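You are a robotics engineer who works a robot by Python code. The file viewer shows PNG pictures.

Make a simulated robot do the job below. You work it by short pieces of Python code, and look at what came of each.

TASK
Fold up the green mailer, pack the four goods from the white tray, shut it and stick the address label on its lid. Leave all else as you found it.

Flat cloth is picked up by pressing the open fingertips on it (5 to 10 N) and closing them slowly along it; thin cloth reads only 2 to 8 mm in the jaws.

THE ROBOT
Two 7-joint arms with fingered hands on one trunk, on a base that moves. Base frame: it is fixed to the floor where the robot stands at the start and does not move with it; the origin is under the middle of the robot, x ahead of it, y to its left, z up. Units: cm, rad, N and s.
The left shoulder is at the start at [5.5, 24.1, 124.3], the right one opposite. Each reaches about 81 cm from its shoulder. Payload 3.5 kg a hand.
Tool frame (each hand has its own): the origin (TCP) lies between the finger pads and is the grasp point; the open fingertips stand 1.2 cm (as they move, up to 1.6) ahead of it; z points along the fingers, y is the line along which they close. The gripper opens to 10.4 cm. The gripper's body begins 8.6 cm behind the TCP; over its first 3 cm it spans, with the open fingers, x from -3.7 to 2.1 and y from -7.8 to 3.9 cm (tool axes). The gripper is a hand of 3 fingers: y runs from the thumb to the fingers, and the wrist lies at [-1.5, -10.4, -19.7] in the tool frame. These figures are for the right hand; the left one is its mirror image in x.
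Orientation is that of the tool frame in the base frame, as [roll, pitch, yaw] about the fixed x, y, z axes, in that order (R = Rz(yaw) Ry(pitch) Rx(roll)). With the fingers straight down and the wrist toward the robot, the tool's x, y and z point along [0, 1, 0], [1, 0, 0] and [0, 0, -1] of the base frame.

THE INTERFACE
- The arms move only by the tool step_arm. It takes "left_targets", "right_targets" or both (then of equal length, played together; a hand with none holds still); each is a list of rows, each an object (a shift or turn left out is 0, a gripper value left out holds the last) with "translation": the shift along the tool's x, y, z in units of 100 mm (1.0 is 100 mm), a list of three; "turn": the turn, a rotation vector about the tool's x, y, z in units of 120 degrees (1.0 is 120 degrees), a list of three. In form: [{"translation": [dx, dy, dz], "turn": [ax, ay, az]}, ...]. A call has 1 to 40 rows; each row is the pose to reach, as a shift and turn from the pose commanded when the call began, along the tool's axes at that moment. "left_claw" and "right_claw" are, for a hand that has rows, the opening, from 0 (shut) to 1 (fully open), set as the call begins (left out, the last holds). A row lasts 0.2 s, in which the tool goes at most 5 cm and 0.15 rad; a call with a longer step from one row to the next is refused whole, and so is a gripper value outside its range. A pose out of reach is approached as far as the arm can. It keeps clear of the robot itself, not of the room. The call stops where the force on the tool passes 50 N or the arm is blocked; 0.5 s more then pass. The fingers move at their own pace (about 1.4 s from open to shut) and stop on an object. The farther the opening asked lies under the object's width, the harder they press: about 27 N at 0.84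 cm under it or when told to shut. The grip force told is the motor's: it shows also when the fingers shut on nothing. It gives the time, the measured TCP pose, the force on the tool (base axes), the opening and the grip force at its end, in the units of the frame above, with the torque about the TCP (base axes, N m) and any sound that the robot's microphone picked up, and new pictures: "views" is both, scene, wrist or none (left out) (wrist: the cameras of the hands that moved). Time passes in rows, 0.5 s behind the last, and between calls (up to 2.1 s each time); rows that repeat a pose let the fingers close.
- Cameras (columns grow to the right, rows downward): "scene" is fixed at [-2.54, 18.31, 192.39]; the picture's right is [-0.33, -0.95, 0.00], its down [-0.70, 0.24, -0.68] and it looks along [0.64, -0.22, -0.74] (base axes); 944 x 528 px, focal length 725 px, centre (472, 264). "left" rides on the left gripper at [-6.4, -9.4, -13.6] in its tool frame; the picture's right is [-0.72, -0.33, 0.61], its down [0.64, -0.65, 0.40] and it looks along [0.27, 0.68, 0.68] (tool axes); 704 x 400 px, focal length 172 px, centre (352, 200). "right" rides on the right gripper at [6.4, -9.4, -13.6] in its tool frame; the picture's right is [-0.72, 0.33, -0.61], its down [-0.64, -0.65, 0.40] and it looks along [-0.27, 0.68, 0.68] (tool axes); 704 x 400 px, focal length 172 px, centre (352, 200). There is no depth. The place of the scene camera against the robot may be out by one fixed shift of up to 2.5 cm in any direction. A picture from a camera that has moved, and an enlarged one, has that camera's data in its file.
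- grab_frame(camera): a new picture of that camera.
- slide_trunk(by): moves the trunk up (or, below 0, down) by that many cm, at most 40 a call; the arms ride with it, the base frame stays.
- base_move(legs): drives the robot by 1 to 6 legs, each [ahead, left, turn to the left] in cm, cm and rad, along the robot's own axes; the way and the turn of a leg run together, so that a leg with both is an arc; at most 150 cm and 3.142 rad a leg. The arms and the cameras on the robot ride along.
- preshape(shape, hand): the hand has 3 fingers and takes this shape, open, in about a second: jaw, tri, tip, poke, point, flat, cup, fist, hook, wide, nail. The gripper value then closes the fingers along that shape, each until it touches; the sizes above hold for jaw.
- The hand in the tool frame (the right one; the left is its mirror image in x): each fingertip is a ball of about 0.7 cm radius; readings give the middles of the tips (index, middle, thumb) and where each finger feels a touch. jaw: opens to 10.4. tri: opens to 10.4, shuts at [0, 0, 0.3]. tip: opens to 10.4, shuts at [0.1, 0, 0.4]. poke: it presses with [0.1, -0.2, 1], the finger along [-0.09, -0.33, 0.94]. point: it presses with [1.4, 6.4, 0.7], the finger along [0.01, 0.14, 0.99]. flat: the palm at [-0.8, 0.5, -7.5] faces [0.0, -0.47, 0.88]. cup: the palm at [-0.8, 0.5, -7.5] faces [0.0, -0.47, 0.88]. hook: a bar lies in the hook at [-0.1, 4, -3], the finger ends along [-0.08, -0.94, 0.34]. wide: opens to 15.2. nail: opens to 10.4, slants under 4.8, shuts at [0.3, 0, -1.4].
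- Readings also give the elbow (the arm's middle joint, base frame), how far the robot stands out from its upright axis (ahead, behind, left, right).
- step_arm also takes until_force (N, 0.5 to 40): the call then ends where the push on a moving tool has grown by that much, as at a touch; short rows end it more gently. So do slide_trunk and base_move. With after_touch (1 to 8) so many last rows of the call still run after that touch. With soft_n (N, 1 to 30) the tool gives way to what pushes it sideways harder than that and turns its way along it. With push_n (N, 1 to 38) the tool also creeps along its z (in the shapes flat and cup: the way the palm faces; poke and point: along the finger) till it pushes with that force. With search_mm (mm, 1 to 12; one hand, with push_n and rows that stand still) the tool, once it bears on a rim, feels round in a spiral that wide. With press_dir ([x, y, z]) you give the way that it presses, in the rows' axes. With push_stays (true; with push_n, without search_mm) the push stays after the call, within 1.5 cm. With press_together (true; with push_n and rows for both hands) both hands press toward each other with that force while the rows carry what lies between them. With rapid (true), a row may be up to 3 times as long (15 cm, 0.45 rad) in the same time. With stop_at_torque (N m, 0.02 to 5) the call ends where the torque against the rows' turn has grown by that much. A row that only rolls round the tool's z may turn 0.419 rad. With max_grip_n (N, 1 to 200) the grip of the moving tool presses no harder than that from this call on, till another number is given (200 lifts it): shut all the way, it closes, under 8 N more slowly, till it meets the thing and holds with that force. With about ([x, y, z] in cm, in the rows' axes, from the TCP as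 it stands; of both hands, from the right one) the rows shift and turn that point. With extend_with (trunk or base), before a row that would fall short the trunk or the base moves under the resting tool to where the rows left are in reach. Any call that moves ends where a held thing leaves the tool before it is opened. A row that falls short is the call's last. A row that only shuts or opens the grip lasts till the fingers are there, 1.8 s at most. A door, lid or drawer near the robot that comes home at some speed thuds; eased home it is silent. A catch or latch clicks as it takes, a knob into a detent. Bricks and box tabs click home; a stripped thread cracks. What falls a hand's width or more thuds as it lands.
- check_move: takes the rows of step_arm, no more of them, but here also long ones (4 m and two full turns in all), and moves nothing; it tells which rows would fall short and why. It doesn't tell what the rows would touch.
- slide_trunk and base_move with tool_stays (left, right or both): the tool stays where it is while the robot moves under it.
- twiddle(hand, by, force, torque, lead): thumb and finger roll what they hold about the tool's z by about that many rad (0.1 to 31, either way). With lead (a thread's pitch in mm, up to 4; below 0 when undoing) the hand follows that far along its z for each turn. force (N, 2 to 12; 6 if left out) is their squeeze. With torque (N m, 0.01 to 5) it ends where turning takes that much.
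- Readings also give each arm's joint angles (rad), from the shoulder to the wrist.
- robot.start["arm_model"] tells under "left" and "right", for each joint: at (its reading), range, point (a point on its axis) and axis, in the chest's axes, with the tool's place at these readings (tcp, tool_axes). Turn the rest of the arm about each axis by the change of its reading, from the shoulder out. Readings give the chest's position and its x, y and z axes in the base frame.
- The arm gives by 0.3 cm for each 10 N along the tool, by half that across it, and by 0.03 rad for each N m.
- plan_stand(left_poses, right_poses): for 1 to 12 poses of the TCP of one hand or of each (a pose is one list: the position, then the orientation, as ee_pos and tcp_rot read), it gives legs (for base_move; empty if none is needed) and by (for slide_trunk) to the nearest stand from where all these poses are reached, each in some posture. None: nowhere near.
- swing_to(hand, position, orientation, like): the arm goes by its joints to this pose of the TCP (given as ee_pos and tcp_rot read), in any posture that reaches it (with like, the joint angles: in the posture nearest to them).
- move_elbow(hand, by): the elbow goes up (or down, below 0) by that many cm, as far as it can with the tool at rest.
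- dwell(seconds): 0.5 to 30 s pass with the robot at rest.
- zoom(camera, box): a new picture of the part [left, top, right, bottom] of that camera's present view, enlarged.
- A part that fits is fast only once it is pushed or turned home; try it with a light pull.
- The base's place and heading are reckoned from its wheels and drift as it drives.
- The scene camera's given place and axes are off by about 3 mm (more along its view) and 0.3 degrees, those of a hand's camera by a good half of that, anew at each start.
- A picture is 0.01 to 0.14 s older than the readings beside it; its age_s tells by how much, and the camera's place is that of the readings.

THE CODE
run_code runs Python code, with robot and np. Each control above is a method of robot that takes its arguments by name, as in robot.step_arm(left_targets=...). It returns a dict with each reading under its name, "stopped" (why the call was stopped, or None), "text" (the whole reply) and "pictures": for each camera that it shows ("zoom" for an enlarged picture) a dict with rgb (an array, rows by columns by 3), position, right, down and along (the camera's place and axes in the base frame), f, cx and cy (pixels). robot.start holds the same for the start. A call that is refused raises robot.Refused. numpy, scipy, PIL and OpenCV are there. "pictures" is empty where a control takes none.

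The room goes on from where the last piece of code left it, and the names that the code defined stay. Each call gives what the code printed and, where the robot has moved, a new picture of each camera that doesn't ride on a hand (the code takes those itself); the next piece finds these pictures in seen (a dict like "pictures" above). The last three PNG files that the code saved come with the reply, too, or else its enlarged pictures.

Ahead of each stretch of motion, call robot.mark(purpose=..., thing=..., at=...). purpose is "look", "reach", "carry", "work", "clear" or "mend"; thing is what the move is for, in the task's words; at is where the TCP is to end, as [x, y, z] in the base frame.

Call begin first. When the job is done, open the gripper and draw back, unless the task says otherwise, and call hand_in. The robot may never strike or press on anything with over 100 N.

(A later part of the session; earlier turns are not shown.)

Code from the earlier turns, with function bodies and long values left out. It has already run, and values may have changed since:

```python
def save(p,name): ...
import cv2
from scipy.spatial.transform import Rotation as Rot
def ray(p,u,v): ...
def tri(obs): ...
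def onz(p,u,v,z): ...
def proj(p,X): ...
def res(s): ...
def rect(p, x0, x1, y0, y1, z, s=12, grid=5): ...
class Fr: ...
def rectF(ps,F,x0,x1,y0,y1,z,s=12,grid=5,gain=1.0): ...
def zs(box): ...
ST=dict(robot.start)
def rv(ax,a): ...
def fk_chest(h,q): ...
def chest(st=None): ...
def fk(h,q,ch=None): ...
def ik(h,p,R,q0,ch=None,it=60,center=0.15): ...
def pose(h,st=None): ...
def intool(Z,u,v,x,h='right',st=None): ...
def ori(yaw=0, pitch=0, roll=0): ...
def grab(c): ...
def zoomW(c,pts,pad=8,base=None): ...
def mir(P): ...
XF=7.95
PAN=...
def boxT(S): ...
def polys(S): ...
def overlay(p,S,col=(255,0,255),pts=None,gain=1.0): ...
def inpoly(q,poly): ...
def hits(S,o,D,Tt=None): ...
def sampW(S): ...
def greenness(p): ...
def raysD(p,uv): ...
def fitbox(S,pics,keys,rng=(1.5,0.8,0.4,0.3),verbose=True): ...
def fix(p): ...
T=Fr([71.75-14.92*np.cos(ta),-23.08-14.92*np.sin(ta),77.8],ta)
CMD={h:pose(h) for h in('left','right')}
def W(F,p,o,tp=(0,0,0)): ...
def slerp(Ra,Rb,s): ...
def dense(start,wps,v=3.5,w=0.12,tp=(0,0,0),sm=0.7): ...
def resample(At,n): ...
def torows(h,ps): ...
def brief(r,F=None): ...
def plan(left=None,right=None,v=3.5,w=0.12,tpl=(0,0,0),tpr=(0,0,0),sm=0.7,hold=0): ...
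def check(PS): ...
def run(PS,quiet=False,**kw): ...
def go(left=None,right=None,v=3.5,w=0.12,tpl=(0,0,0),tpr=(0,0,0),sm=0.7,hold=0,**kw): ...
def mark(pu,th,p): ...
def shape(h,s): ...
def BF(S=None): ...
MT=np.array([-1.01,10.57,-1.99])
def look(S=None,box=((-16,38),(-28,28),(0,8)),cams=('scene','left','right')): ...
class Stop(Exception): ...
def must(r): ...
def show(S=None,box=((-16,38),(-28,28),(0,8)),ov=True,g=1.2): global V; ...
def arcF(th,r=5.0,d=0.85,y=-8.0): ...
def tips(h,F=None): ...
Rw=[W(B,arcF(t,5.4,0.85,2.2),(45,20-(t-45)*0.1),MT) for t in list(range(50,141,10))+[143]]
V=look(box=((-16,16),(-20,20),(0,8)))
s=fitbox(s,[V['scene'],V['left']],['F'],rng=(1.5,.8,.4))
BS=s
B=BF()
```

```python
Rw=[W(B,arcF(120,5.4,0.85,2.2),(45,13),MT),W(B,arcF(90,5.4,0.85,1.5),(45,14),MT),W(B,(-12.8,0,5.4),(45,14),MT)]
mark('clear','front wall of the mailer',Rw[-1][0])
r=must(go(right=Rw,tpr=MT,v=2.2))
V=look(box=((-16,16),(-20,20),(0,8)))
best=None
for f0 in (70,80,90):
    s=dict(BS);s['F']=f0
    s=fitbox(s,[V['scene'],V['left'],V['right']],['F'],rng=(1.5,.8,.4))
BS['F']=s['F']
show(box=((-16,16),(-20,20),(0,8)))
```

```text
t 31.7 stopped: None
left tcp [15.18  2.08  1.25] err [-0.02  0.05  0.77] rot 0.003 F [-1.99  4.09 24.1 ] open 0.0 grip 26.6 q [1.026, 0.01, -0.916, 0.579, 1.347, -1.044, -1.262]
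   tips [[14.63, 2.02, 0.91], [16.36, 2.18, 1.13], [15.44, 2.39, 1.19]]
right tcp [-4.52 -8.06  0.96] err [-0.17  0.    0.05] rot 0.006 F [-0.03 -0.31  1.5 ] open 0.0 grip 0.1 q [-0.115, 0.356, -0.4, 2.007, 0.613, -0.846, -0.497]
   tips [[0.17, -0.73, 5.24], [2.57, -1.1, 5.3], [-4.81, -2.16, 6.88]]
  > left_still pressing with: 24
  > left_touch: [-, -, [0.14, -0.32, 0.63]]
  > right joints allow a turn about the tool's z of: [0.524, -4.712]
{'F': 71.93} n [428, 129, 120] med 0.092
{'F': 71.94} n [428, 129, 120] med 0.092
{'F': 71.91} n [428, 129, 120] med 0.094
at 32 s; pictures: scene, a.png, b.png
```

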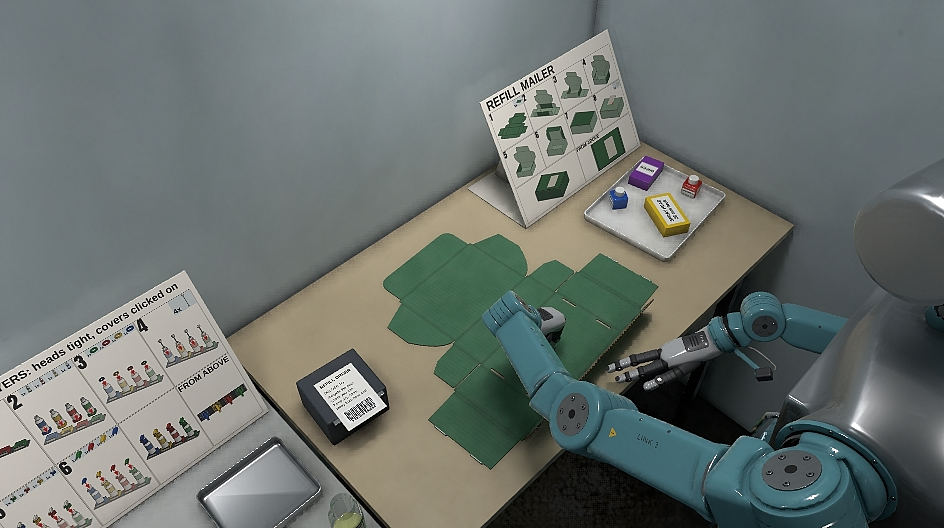

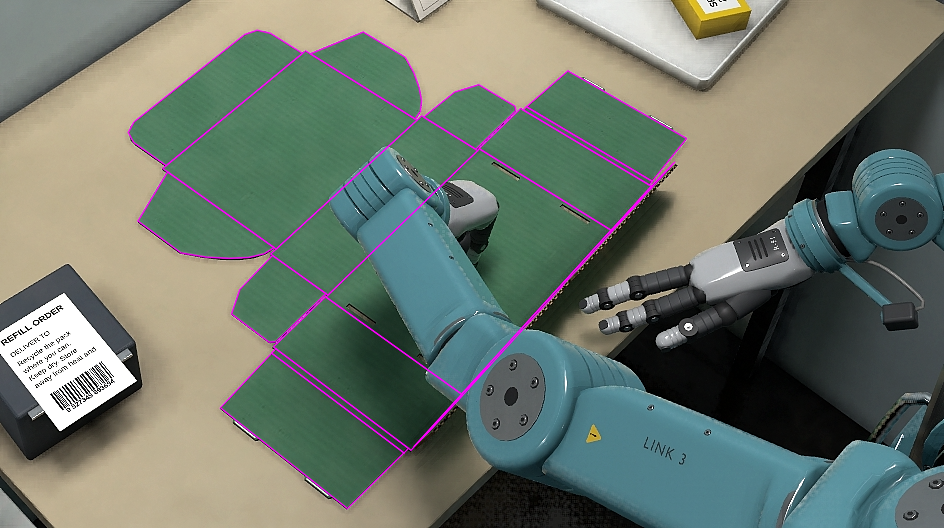

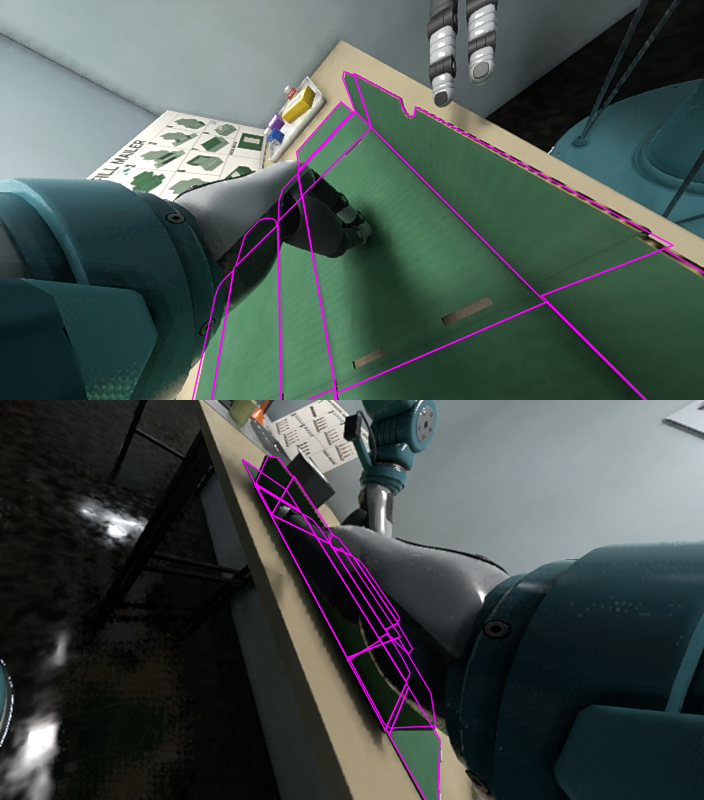

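```python
BS['F']=71.5
BODY=[((-0.9,2.2,-7.1),(-2.0,-5.0,-12.6),1.7,2.4),((0.6,2.2,-7.1),(-0.6,-5.0,-12.6),1.7,2.4),((-1.5,-6.0,-14.0),(-1.5,-7.2,-15.6),3.4,3.6),((-4.0,-10.4,-19.7),(1.0,-10.4,-19.7),4.0,4.0),((6.4,-9.6,-14.0),(6.0,-10.4,-15.0),1.7,1.7),((6.0,-10,-15),(1,-7,-15),0.8,0.8)]
def caps(shape,op=0.0,h='right'):
    C=list(BODY)
    if shape=='flat':
        C+=[((-1.1,3.0,-6.6),(-1.1,7.6,-4.2),0.95,0.9),((-1.1,7.6,-4.2),(-1.0,10.7,-1.9),0.9,0.75),((1.0,2.6,-6.8),(1.05,6.6,-4.2),0.95,0.9),((1.05,6.6,-4.2),(1.05,9.5,-2.0),0.9,0.75),((1.2,-2.0,-8.3),(2.6,1.5,-6.4),1.8,1.3),((2.6,1.5,-6.4),(4,5.7,-4.7),1.1,0.8)]
    else:
        y=op/2+0.7;py=2.6+0.2*op+0.0;pz=-2.6-0.05*op
        for x in(0.6,-1.1): C+=[((x*1.2,2.6,-6.8),(x*1.1,py,pz),0.95,0.9),((x*1.1,py,pz),(x,y,0.45),0.9,0.75)]
        C+=[((0.2,-2.0,-8.5),(0,-2.4-0.14*op,-4.0),1.9,1.3),((0,-2.4-0.14*op,-4.0),(0,-2.0-0.35*op,-1.6),1.1,1.0),((0,-2.0-0.35*op,-1.6),(0,-y-0.05,0.35),0.9,0.75)]
    P=[];Rr=[];I=[]
    for k,(a,b,ra,rb) in enumerate(C):
        for s in np.linspace(0,1,6): P.append(np.array(a)*(1-s)+np.array(b)*s);Rr.append(ra*(1-s)+rb*s);I.append(k)
    P=np.array(P)
    if h=='left':P[:,0]*=-1
    return P,np.array(Rr),np.array(I)
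def drawhand(im,p,ps,c,col=(255,255,0)):
    P=c[0]@ps[1].T+ps[0];z=(P-p['position'])@p['along']
    for u,r_,zz in zip(proj(p,P),c[1],z):
        if zz>4: cv2.circle(im,tuple(np.int32(u*16)),int(r_*p['f']/zz*16),col,1,cv2.LINE_AA,4)
    return im
def polydist(q,poly):
    poly=np.array(poly);d=np.full(len(q),np.inf)
    for a,b in zip(poly,np.roll(poly,-1,0)):
        s=np.clip((q[:,:2]-a)@(b-a)/((b-a)@(b-a)),0,1);d=np.minimum(d,np.linalg.norm(q[:,:2]-a-np.outer(s,b-a),axis=1))
    d[inpoly(q,poly)]=0;return np.hypot(d,q[:,2])
def clear(ps,c,S,lim=0.6,skip=('floor',)):
    P=c[0]@ps[1].T+ps[0];out={}
    for n,(R,t) in boxT(S).items():
        if n in skip: continue
        d=polydist((P-t)@R,PAN[n][3])-c[1]-0.08;i=d.argmin()
        if d[i]<lim: out[n]=(round(float(d[i]),1),int(c[2][i]))
    Q=T.l(P);d=np.hypot(np.maximum(-Q[:,0],0),np.maximum(Q[:,2],0))-c[1];i=d.argmin()
    if d[i]<lim: out['table']=(round(float(d[i]),1),int(c[2][i]))
    return out
Z=zoomW('scene',[pose('right')[0]+d for d in([12,12,5],[-14,-22,22],[12,-12,5],[-12,12,5])])
save(drawhand(Z['rgb'].copy(),Z,pose('right'),caps('flat')),'a.png')
Z=zoomW('right',[pose('left')[0]+d for d in([6,6,-1],[-6,-6,-1],[0,0,16])]);Z2=grab('left')
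save(np.vstack([drawhand(np.clip(Z['rgb']*1.5,0,255).astype(np.uint8),Z,pose('left'),caps('jaw',0,'left')),drawhand(drawhand(Z2['rgb'].copy(),Z2,pose('right'),caps('flat')),Z2,pose('left'),tuple(a[36:] for a in caps('jaw',0,'left')))]),'b.png')
```

```text
at 32 s; pictures: a.png, b.png
```

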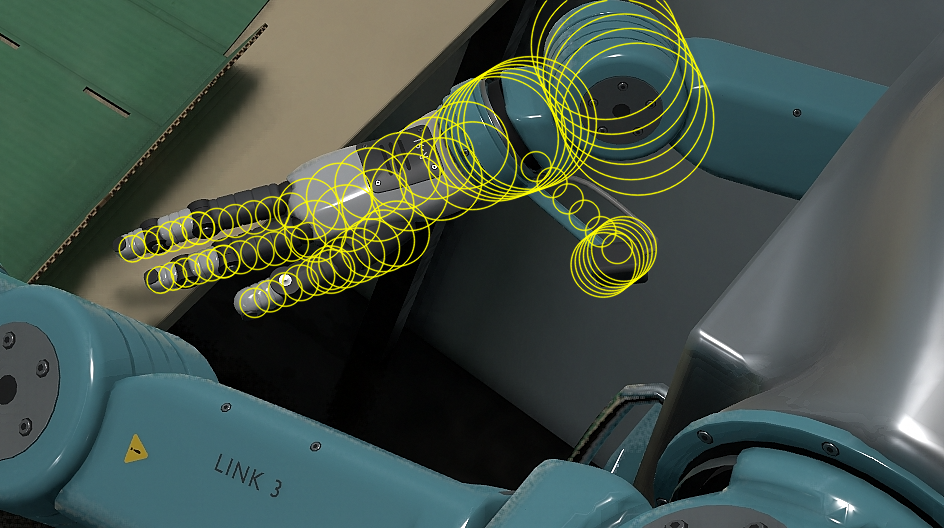

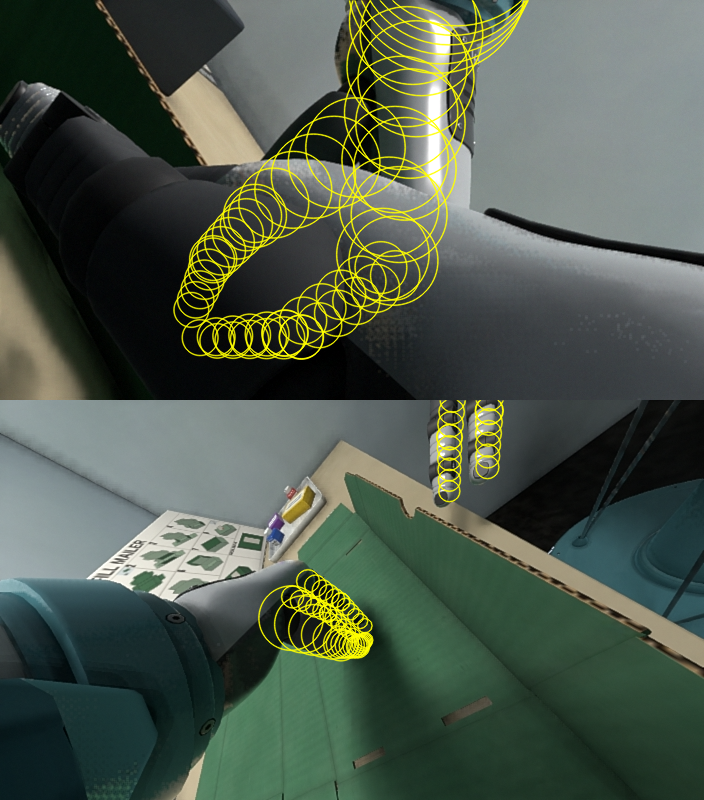

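```python
BODY[3]=((-5.0,-10.4,-19.7),(0.5,-10.4,-19.7),4.1,4.1)
def wallF(r,y,th=None):
    t=np.radians(th or BS['F']);return np.array([-XF-r*np.cos(t),y,0.1+r*np.sin(t)])
def scan(PS,cs,S=None,lim=0.6,step=1):
    for h,c in cs.items():
        for i,ps in list(enumerate(PS[h]))[::step]:
            o=clear(ps,c,S or BS,lim)
            if o: print(h,i,o)
Lw=[W(B,(0,2.2,5),(-78,0)),W(B,(-4,0.5,11),(-45,6)),W(B,wallF(10.5,-3),(0,18)),W(B,wallF(4.0,-3),(0,18))+(2.2,)]
Rw=[W(T,(1,-10,10),(55,12),MT),W(T,(8,-25,12),(75,12),MT),W(T,(22,-25,7),(85,12),MT)]
PS=plan(left=Lw,right=Rw,tpr=MT)
scan(PS,{'left':caps('jaw',4,'left'),'right':caps('flat')})
check(PS)
d=[np.min(np.linalg.norm((caps('jaw',4,'left')[0]@a[1].T+a[0])[:,None]-(caps('flat')[0]@b[1].T+b[0])[None],axis=2)) for a,b in zip(PS['left'],PS['right'])];print(np.array(d))
```

```text
left 0 {'table': (0.1, 7)}
check: right hand would fall short: row 15, 16, 17, 18 (row 15: the arm is stretched; short by 1.0 cm and 0.0 rad; the last pose is in reach with the trunk moved by -20.0 cm; with extend_with the robot looks for a place from which the rows are in reach)
left fingertips at the last pose, as now bent (base frame): [[65.7, -30.5, 81.3], [64.8, -28.9, 81.4], [65.0, -29.8, 81.4]]
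right fingertips at the last pose, as now bent (base frame): [[86.9, -44.9, 84.9], [88.5, -43.0, 85.0], [85.6, -49.8, 86.7]]
[12.23 13.3  14.09 14.82 15.49 15.64 16.14 16.84 17.81 19.14 20.67 21.03 21.1  21.69 22.46 23.22 23.96 24.09]
at 32 s; pictures: scene
```

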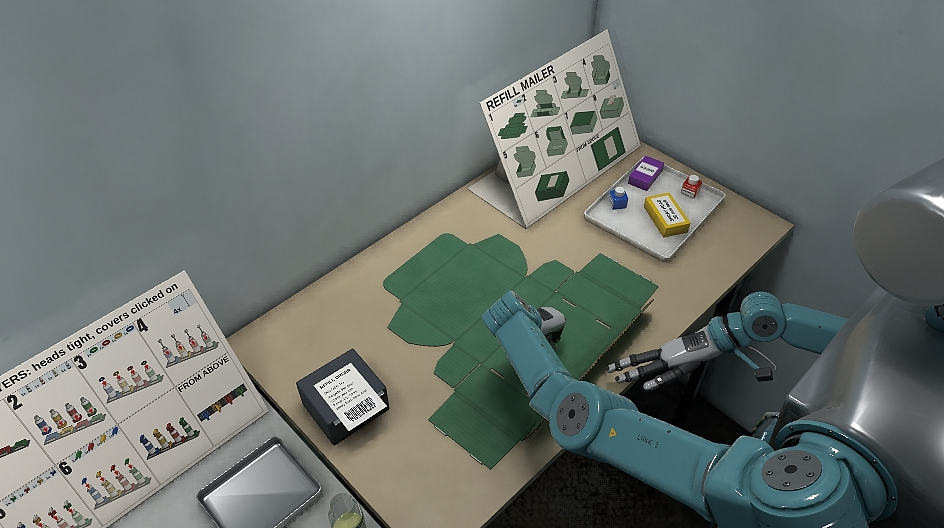

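```python
mark('reach','back wall of the mailer',Rw[-1][0])
r=robot.slide_trunk(by=-12,tool_stays='both');ST.update(r);brief(r);print(r['chest position'],r['chest axes'],r['trunk travel left (down, up)'],r['stands out'])
Rw=[W(T,(1,-10,10),(55,12),MT),W(T,(8,-25,12),(70,12),MT),W(T,(21,-25,7),(75,12),MT)]
PS=plan(left=Lw,right=Rw,tpr=MT)
check(PS)
```

```text
t 34.3 stopped: None
left tcp [15.13  2.08  1.24] err [-0.08  0.05  0.76] rot 0.005 F [ 2.37  1.34 22.8 ] open 0.0 grip 27.3 q [1.112, 0.267, -0.913, 1.323, 1.25, -1.264, -0.735]
   tips [[14.58, 2.02, 0.9], [16.31, 2.18, 1.13], [15.48, 2.33, 1.19]]
right tcp [-4.31 -7.96  0.86] err [ 0.04  0.11 -0.05] rot 0.006 F [ 0.46 -1.42 -0.2 ] open 0.0 grip 0.0 q [-0.037, 0.337, -0.326, 2.475, 0.524, -1.264, -0.283]
   tips [[0.33, -0.67, 5.1], [2.78, -1.0, 5.2], [-4.6, -2.06, 6.78]]
  > left_still pressing with: 24
[28.43, -42.76, 112.53] [[0.8878, 0.4149, -0.1994], [-0.4234, 0.9059, 0.0], [0.1806, 0.0845, 0.9799]] [-21.9, 53.5] [60.6, 24.0, 37.5, 39.7]
check: right hand would fall short: row 3, 4, 5 (row 3: joint 4 at its end (1 is at the shoulder); short by 2.9 cm and 0.017 rad; another posture of the arm reaches the last pose; with extend_with the robot looks for a place from which the rows are in reach)
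left fingertips at the last pose, as now bent (base frame): [[65.7, -30.5, 81.0], [64.8, -28.9, 81.2], [65.1, -29.8, 81.2]]
right fingertips at the last pose, as now bent (base frame): [[85.7, -44.8, 84.9], [87.6, -43.3, 84.9], [83.6, -49.5, 86.6]]
at 34 s; pictures: scene
```

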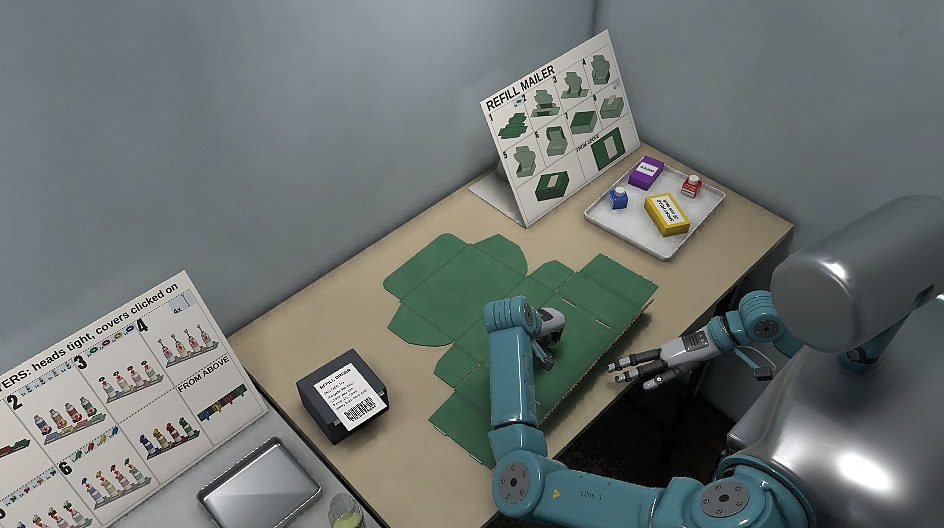

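```python
Rw=[W(T,(4,-6,8.5),(66,12),MT),W(T,(8,-18,12),(78,12),MT),W(T,(21,-25,7),(80,12),MT)]
PS=plan(left=Lw,right=Rw,tpr=MT)
scan(PS,{'left':caps('jaw',4,'left'),'right':caps('flat')})
check(PS)
def tiltpose(ps,al,F=T):
    Rt=F.R@Rot.from_euler('y',-al,degrees=True).as_matrix()@F.R.T;return (F.o+Rt@(ps[0]-F.o),Rt@ps[1])
B2=Fr(T.w([5,0,0]),T.a)
for pit in (18,5):
    a=W(B2,wallF(4,-3,90-pit),(0,pit))
    check({'left':[Lw[-1][:2],a,tiltpose(a,10),tiltpose(a,20),W(B2,(-2.5,-8,1.3),(-20,0))]})
```

```text
left 0 {'table': (0.1, 7)}
check: every row is in reach
left fingertips at the last pose, as now bent (base frame): [[65.7, -30.5, 81.0], [64.8, -28.9, 81.2], [65.1, -29.8, 81.2]]
right fingertips at the last pose, as now bent (base frame): [[85.9, -45.0, 84.9], [87.6, -43.3, 84.9], [84.1, -49.8, 86.6]]
check: left hand would fall short: row 2, 3, 4, 5 (row 2: the arm would meet the robot's body; short by 5.7 cm and 0.052 rad; another posture of the arm reaches the last pose; with extend_with the robot looks for a place from which the rows are in reach)
left fingertips at the last pose, as now bent (base frame): [[63.4, -36.0, 78.4], [63.3, -34.2, 78.5], [63.2, -35.1, 78.6]]
check: left hand would fall short: row 2, 3, 4, 5 (row 2: the arm would meet the robot's body; short by 2.1 cm and 0.052 rad; another posture of the arm reaches the last pose; with extend_with the robot looks for a place from which the rows are in reach)
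left fingertips at the last pose, as now bent (base frame): [[63.4, -36.0, 78.4], [63.3, -34.2, 78.5], [63.2, -35.1, 78.6]]
at 34 s; pictures: scene
```

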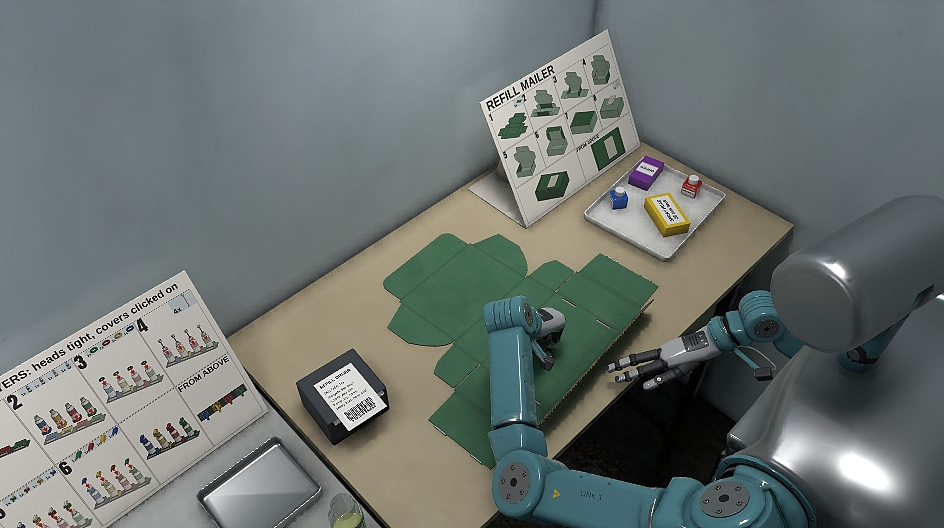

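```python
def chk(PS):
    t=robot.check_move(**{h+'_targets':torows(h,ps) for h,ps in PS.items()})['text'].split('\n');return ' | '.join(l[:150] for l in t if 'fingertips' not in l)
def chain(h,wps,**k):
    ps=plan(**{h:wps},**k)[h];idx=np.unique(np.linspace(0,len(ps)-1,min(40,len(ps))).round().astype(int));return {h:[ps[i] for i in idx]}
print(ori(0,0,-30)[:,2])
for y in (5,8):
  for roll in (-15,-30,-45):
    for pit in (8,18):
        o=Rot.from_euler('y',-pit,degrees=True).as_matrix()@ori(0,0,roll)
        a0=W(B,wallF(4,y),o);a=W(B2,wallF(4,y,90-pit),o)
        print(y,roll,pit,chk(chain('left',[Lw[0],W(B,wallF(10,y),o),a0,a,tiltpose(a,10)])))
```

```text
[ 0.   -0.5  -0.87]
5 -15 8 left hand would fall short: row 19, 20, 21 (row 19: joint 4 at its end (1 is at the shoulder); short by 0.6 cm and 0.0 rad; the last pose is in reach 
5 -15 18 left hand would fall short: row 19, 20, 21 (row 19: the arm would meet the robot's body; short by 2.6 cm and 0.035 rad; the last pose is in reach with
5 -30 8 left hand would fall short: row 19, 20, 21 (row 19: joint 4 at its end (1 is at the shoulder); short by 1.2 cm and 0.017 rad; the last pose is in reac
5 -30 18 left hand would fall short: row 19, 20, 21 (row 19: joint 4 at its end (1 is at the shoulder); short by 0.9 cm and 0.017 rad; the last pose is in reac
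5 -45 8 every row is in reach
5 -45 18 every row is in reach
8 -15 8 left hand would fall short: row 19, 20, 21 (row 19: joint 4 at its end (1 is at the shoulder); short by 2.6 cm and 0.035 rad; the last pose is in reac
8 -15 18 left hand would fall short: row 18, 19, 20, 21 (row 18: joint 4 at its end (1 is at the shoulder); short by 0.9 cm and 0.0 rad; the last pose is in re
8 -30 8 left hand would fall short: row 19, 20, 21 (row 19: joint 4 at its end (1 is at the shoulder); short by 2.5 cm and 0.035 rad; the last pose is in reac
8 -30 18 left hand would fall short: row 19, 20 (row 19: joint 4 at its end (1 is at the shoulder); short by 2.7 cm and 0.035 rad; another posture of the arm r
8 -45 8 every row is in reach
8 -45 18 every row is in reach
at 34 s; pictures: scene
```

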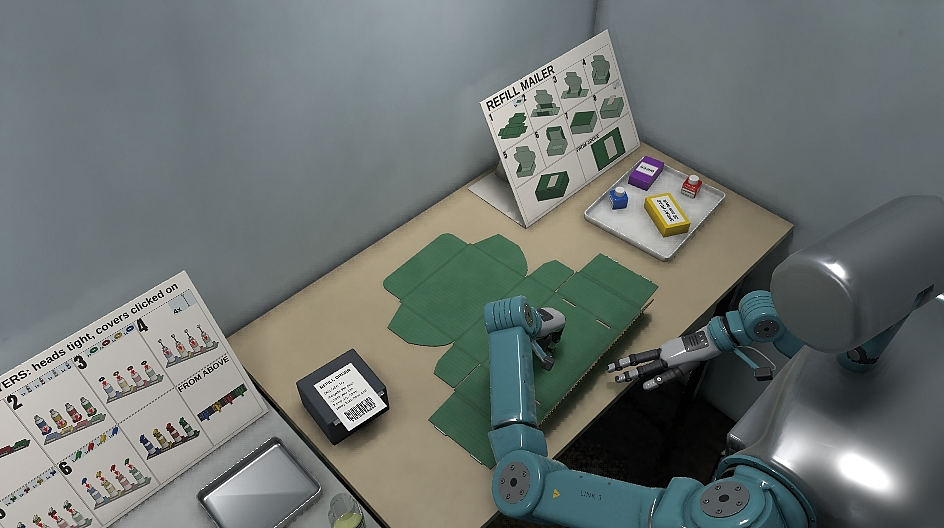

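```python
S2=dict(BS);S2.update(x=B2.o[0],y=B2.o[1],a=np.degrees(T.a))
cb=caps('jaw',0,'left')
res_=[]
for xh in (-2.5,-3.5):
 for yaw in (-20,-40,-60,-80):
  for pit in (0,15,30):
    for roll in (-40,-25,-10,5):
        ps=W(B2,(xh,-7,1.2),(yaw,pit,roll))
        o=clear(ps,cb,{**S2,'F':68},0.0);o.pop('table',None)
        if o: continue
        q,e,ea,m=ik('left',*ps,ST['left_joint angles'])
        if e>0.3 or m<0.1: continue
        for lid in range(0,-70,-3):
            o=clear(ps,cb,{**S2,'F':68,'B':150,'lid':lid},0.0);o.pop('table',None)
            if not o:break
        res_.append((-lid,xh,yaw,pit,roll,round(m,2)))
res_.sort();print(res_[:14])
```

```text
[(21, -3.5, -40, 30, 5, np.float64(0.39)), (27, -2.5, -40, 30, 5, np.float64(0.42)), (27, -2.5, -20, 30, 5, np.float64(0.47)), (30, -3.5, -60, 30, 5, np.float64(0.44)), (33, -3.5, -40, 15, 5, np.float64(0.42)), (33, -3.5, -20, 15, 5, np.float64(0.4)), (33, -2.5, -60, 30, 5, np.float64(0.47)), (36, -3.5, -60, 30, -10, np.float64(0.51)), (36, -3.5, -20, 15, -10, np.float64(0.41)), (39, -3.5, -20, 15, -25, np.float64(0.39)), (39, -2.5, -20, 15, 5, np.float64(0.41)), (42, -3.5, -60, 15, 5, np.float64(0.45)), (42, -3.5, -40, 15, -10, np.float64(0.43)), (42, -2.5, -40, 15, 5, np.float64(0.44))]
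at 34 s; pictures: none, as the robot has not moved
```

```python
oP=Rot.from_euler('y',-18,degrees=True).as_matrix()@ori(0,0,-45)
yP=3.5
Lw=[W(B,(0,2.2,5),(-78,0)),W(B,(-4,4.5,11),(-45,8,-22)),W(B,wallF(10.0,yP+3),oP),W(B,wallF(4.4,yP),oP)+(2.2,)]
PS=plan(left=Lw,right=Rw,tpr=MT)
scan(PS,{'left':caps('jaw',4,'left'),'right':caps('flat')})
a=W(B2,wallF(4.4,yP),oP)
print(chk(PS));print(chk(chain('left',[k[:2] for k in Lw]+[a,tiltpose(a,20)])))
print(clear(PS['left'][-1],caps('jaw',0.2,'left'),BS,1.5))
```

```text
left 0 {'table': (0.1, 7)}
left 18 {'F': (0.4, 0)}
every row is in reach
every row is in reach
{'F': (-0.0, 9), 'eFl': (1.1, 0)}
at 34 s; pictures: scene
```

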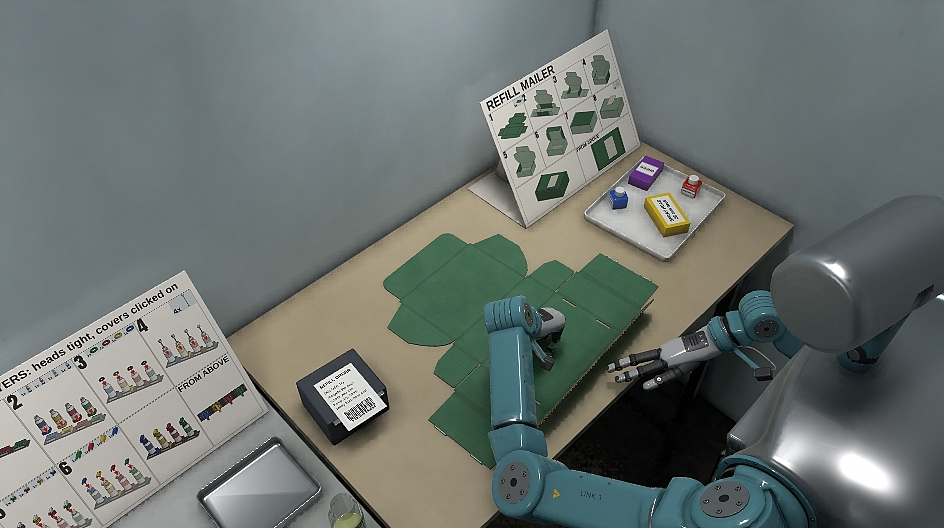

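```python
Lw[-1]=W(B,wallF(4.8,yP),oP)+(2.2,)
PS=plan(left=Lw,right=Rw,tpr=MT)
mark('reach','front wall of the mailer',Lw[-1][0])
r=must(run(PS,left_claw=0.36,quiet=True))
r=must(run({'left':[CMD['left']]},left_claw=0.0))
V=look();BS=fitbox(BS,[V['scene']],['x','y','a']);B=BF()
show()
```

```text
t 41.1 stopped: None
left tcp [5.45 2.63 4.02] err [-0.28  0.08 -0.63] rot 0.011 F [ 0.18 -0.08 -0.3 ] open 0.19 grip 27.5 q [0.113, 0.328, -0.534, 2.236, 0.11, -0.778, 0.935]
   tips [[5.94, 1.93, 4.28], [6.35, 3.21, 3.31], [4.76, 2.44, 3.61]]
right tcp [ 18.23 -34.61   2.81] err [-0.05 -0.01 -0.05] rot 0.005 F [ 0.03  0.31 -1.3 ] open 0.0 grip 0.1 q [1.061, 0.625, -0.271, 0.812, 1.468, -1.679, -1.545]
   tips [[18.64, -25.92, 6.75], [20.95, -24.9, 6.8], [15.11, -29.44, 8.6]]
  > left_mean force: [0.19, -0.15, -0.07]
  > left_touch: [[-0.5, 0.19, 0.39], [1.12, 0.19, 0.37], [-0.02, -0.12, 0.15]]
  > right_mean force: [-0.02, -0.08, -0.06]
  > left joints allow a turn about the tool's z of: [5.585, -0.524]
{'x': 71.76, 'y': -23.22, 'a': 29.33} n [368] med 0.076
at 41 s; pictures: scene, a.png, b.png
```

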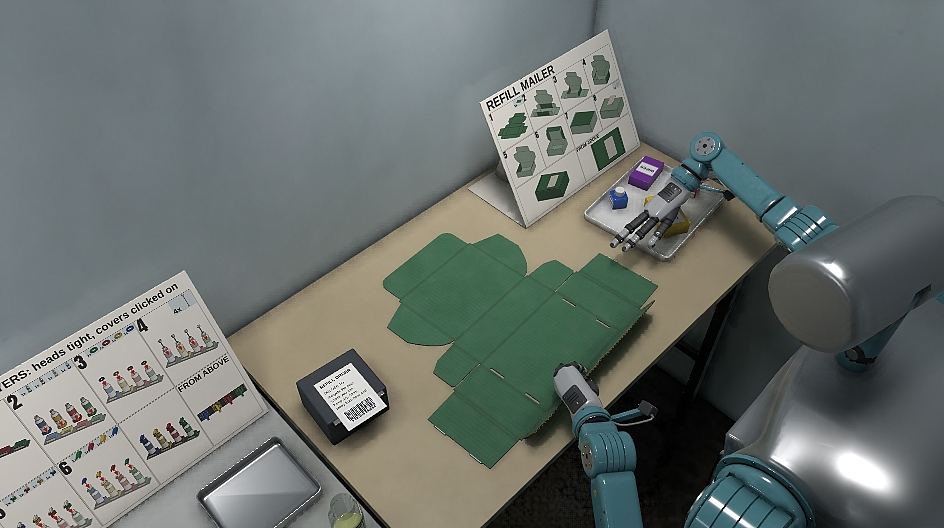

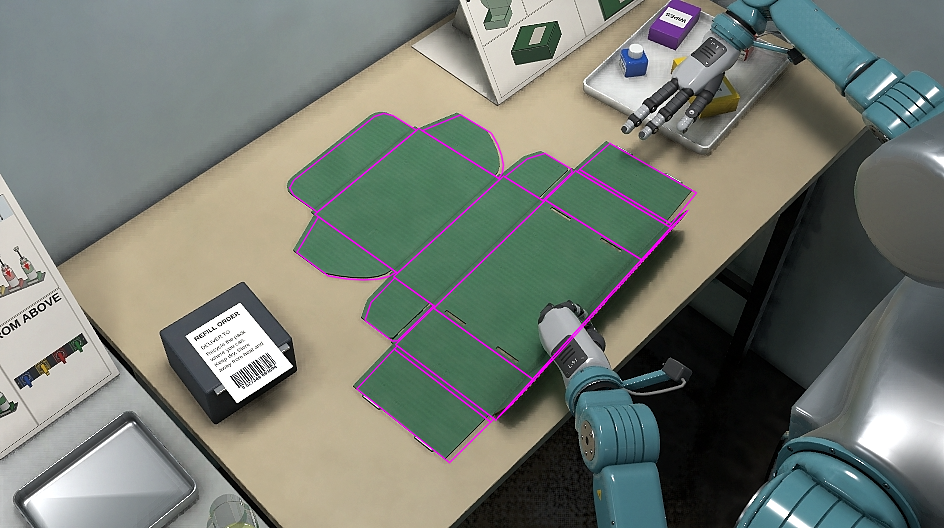

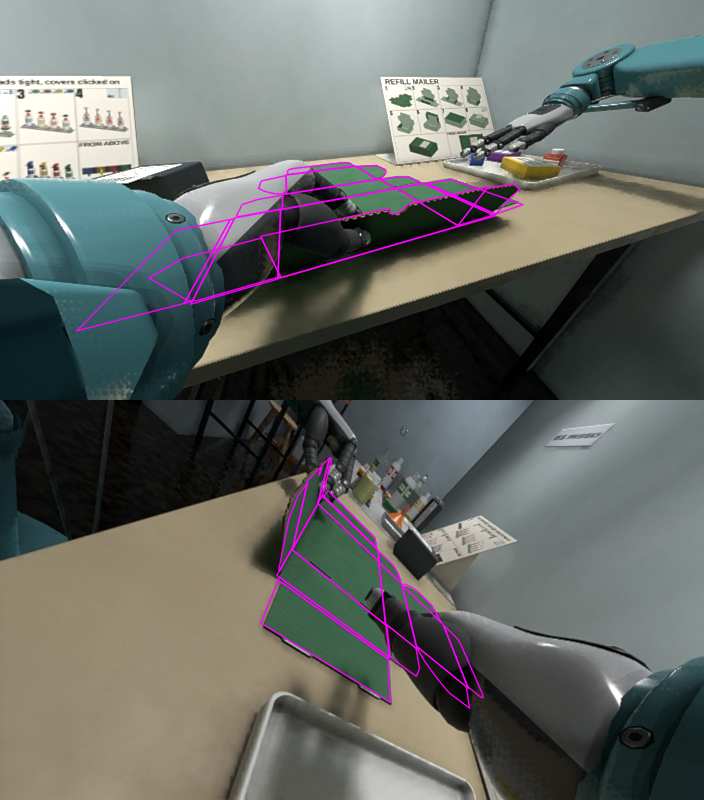

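```python
def sync(h):
    p,R=pose(h);f=R.T@np.array(ST[h+'_wrist_force']);f=f*(np.linalg.norm(f)>2)
    CMD[h]=(p-R@(f*[0.015,0.015,0.03]),CMD[h][1] if Rot.from_matrix(R.T@CMD[h][1]).magnitude()<0.02 else R)
sync('left')
s=dict(BS);s.update(tilt=3,z=78.6,B=-3,F=65)
s=fitbox(s,[V['scene'],V['right']],['x','y','z','a','tilt','F','B','lid','tuck'])
s=fitbox(s,[V['scene'],V['right'],V['left']],['x','y','z','a','tilt','F','B','lid','tuck'])
save(overlay(V['scene'],s),'a.png');save(np.vstack([overlay(V['left'],s),overlay(V['right'],s)]),'b.png')
save(zoomW('right',B.w([[x,y,z] for x in(-12,20) for y in(-26,0) for z in (0,6)])),'c.png')
```

```text
{'x': 72.48, 'y': -22.93, 'z': 78.04, 'a': 29.38, 'tilt': -0.8, 'F': 66.14, 'B': 1.7, 'lid': -0.77, 'tuck': -0.68} n [341, 169] med 0.051
{'x': 72.46, 'y': -22.95, 'z': 78.1, 'a': 29.39, 'tilt': -0.85, 'F': 63.79, 'B': 1.71, 'lid': -0.63, 'tuck': -0.73} n [334, 190, 155] med 0.058
at 41 s; pictures: a.png, b.png, c.png
```

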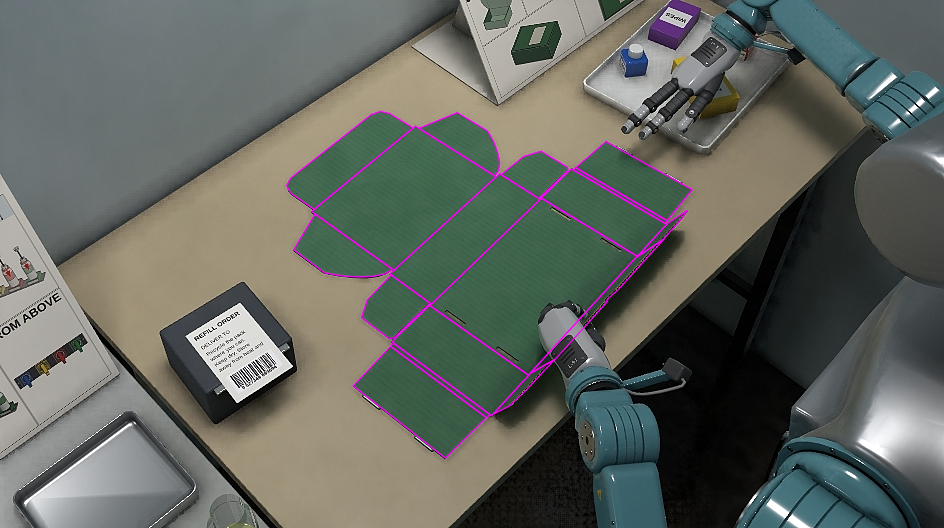

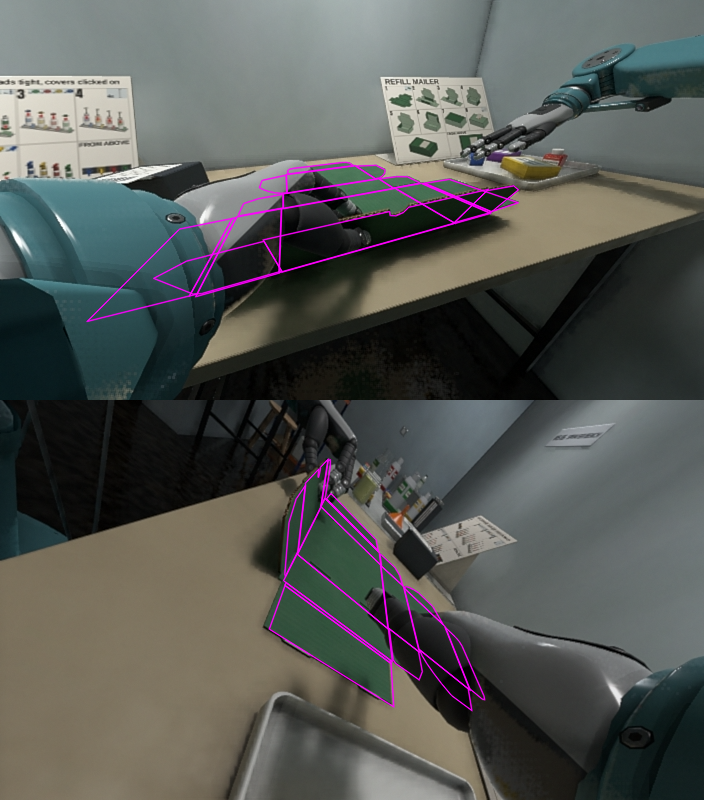

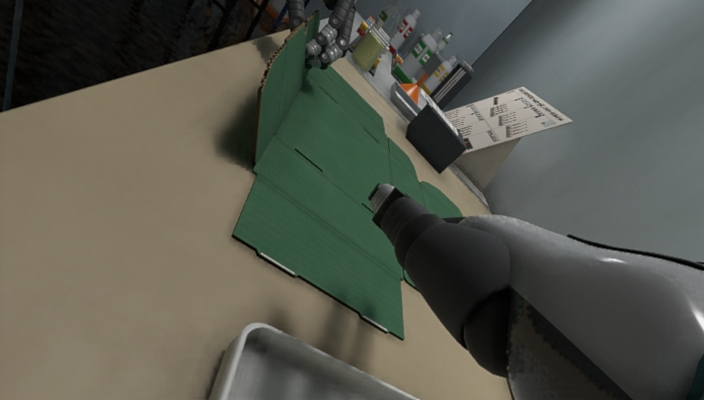

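```python
BS.update(x=72.4,y=-22.97,a=29.38,z=78.2,F=65,tilt=0);B=BF()
B2=Fr(T.w([4.8,0,0]),T.a)
def carry(ps,Fa,Fb): return (Fb.w(Fa.l(ps[0])),Fb.R@Fa.R.T@ps[1])
def turn_about(ps,pt,axis,deg):
    Rt=rv(axis,np.radians(deg));return (pt+Rt@(ps[0]-pt),Rt@ps[1])
a=carry(CMD['left'],B,B2);a=(a[0]-[0,0,0.1],a[1])
hinge=B2.w([-XF,0,0.1]);ey=T.R[:,1]
PINCH0=a
Lw=[a]+[tiltpose(turn_about(a,hinge,ey,al*0.35),al) for al in (7,14,21)]
PS=plan(left=Lw,v=2.0,w=0.05)
print(chk(PS))
mark('work','green mailer',Lw[-1][0])
r=must(run(PS))
B=B2;c=T.w(Rot.from_euler('y',-21,degrees=True).as_matrix()@[4.8,0,0.15])
s=dict(BS);s.update(x=c[0],y=c[1],z=c[2],a=np.degrees(T.a),tilt=21,F=72,B=-15,lid=-8)
show(s)
```

```text
every row is in reach
t 44.2 stopped: None
left tcp [-6.    3.82  2.63] err [-0.3   0.17  0.4 ] rot 0.005 F [-1.22  0.22  3.7 ] open 0.09 grip 26.6 q [-0.372, 0.438, -0.506, 2.34, -0.124, -0.236, 0.827]
   tips [[-5.52, 3.26, 3.08], [-4.92, 4.33, 2.16], [-6.47, 3.69, 2.17]]
right tcp [ 18.21 -34.61   2.82] err [-0.07 -0.02 -0.04] rot 0.004 F [-0.3   0.79 -0.4 ] open 0.0 grip 0.1 q [1.061, 0.625, -0.271, 0.812, 1.468, -1.679, -1.545]
   tips [[18.67, -25.75, 6.79], [20.93, -24.92, 6.82], [15.08, -29.46, 8.61]]
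  > left_touch: [[-0.47, 0.22, 0.25], [1.21, 0.32, 0.32], [-0.04, -0.14, 0.14]]
  > left joints allow a turn about the tool's z of: [4.538, 0.0]
at 44 s; pictures: scene, a.png, b.png
```

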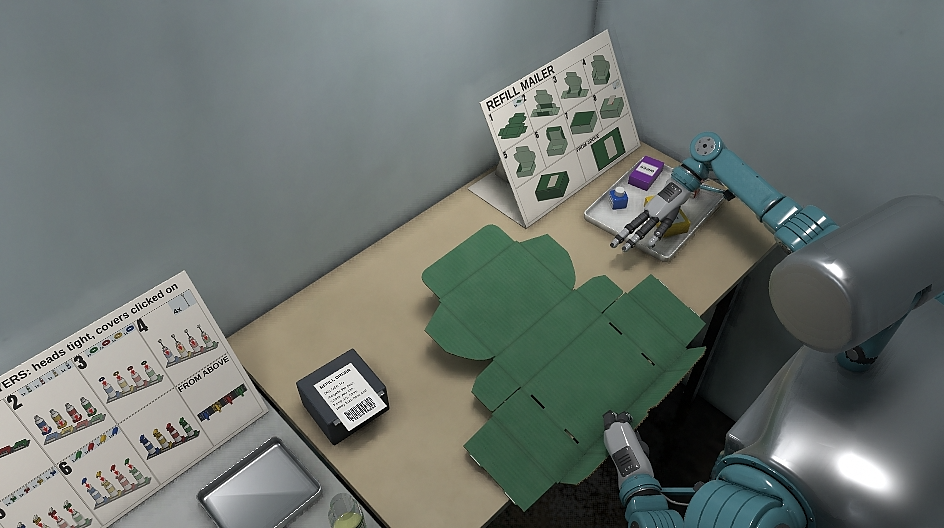

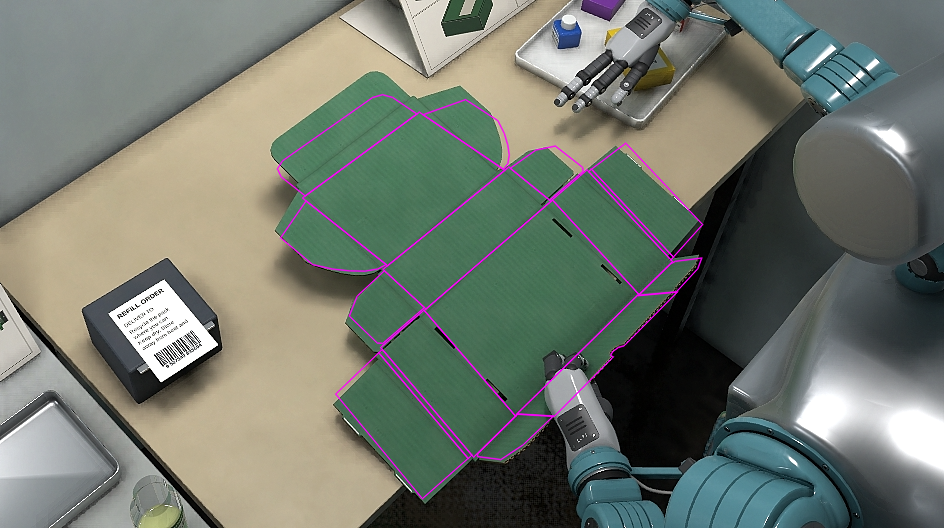

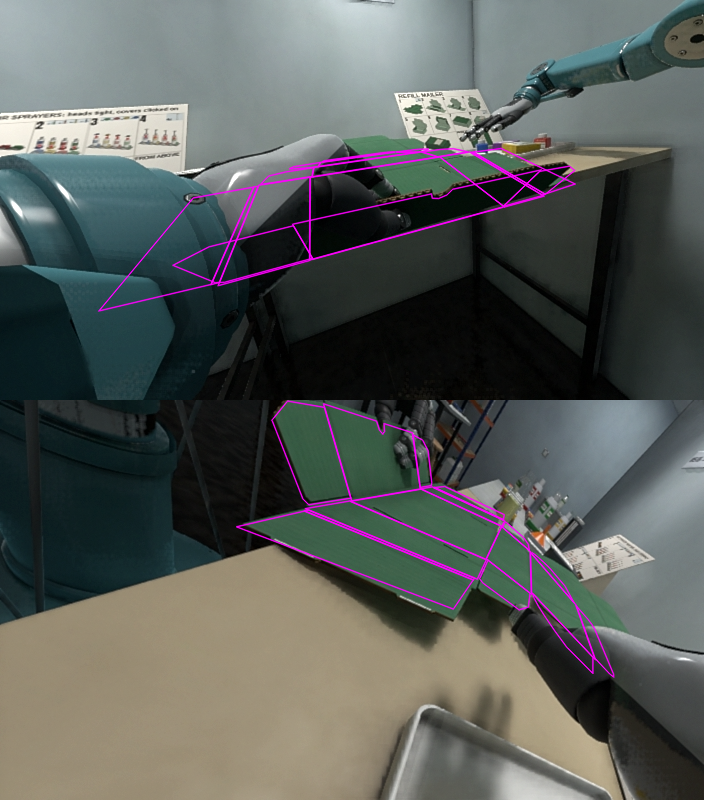

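```python
s.update(tilt=17,B=-6,lid=-3)
s=fitbox(s,[V['scene'],V['right']],['x','y','z','a','tilt','F','B','lid','tuck'],rng=(2.5,1.5,.8,.4))
s=fitbox(s,[V['scene'],V['right'],V['left']],['x','y','z','a','tilt','roll','F','B','lid','tuck','or','ol','dr','dl'])
BS=s
P=polys(BS)
for n in('floor','eBr','dr','lid','tuck','ir'): print(n,T.l(P[n]).round(1).tolist())
save(overlay(V['scene'],s),'a.png');save(np.vstack([overlay(V['left'],s),overlay(V['right'],s)]),'b.png')
```

```text
{'x': 62.17, 'y': -26.88, 'z': 79.56, 'a': 25.78, 'tilt': 15.46, 'F': 67.99, 'B': -3.39, 'lid': 2.08, 'tuck': -2.91} n [328, 247] med 0.096
{'x': 62.21, 'y': -26.94, 'z': 79.47, 'a': 25.92, 'tilt': 15.25, 'roll': -0.59, 'F': 67.81, 'B': -2.03, 'lid': 0.84, 'tuck': -2.37, 'or': -0.04, 'ol': 0.08, 'dr': -0.51, 'dl': 1.36} n [329, 238, 238] med 0.053
floor [[-2.8, -11.9, -0.6], [12.6, -11.5, 3.6], [12.0, 12.7, 3.4], [-3.3, 12.3, -0.8]]
eBr [[12.8, -11.2, 3.7], [13.0, -18.2, 3.7], [13.4, -18.6, 3.8], [18.0, -18.5, 4.9], [19.2, -15.9, 5.2], [19.4, -11.0, 5.2]]
dr [[19.9, -10.2, 5.3], [20.1, -11.4, 5.4], [21.0, -12.7, 5.6], [22.3, -13.9, 5.9], [24.0, -15.2, 6.3], [26.2, -16.4, 6.9], [31.9, -16.2, 8.3], [33.9, -9.8, 8.8]]
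lid [[19.6, -10.2, 5.3], [19.1, 11.8, 5.0], [34.0, 12.2, 8.8], [34.5, -9.8, 9.0]]
tuck [[34.5, -9.3, 9.0], [34.1, 11.7, 8.8], [38.7, 11.8, 9.7], [40.0, 11.2, 10.0], [40.7, 9.9, 10.2], [41.1, -7.1, 10.3], [40.5, -8.6, 10.2], [39.1, -9.2, 9.9]]
ir [[-2.3, -19.8, -0.4], [12.5, -19.4, 3.6], [12.3, -26.6, 3.6], [-1.8, -26.9, -0.3]]
at 44 s; pictures: a.png, b.png
```

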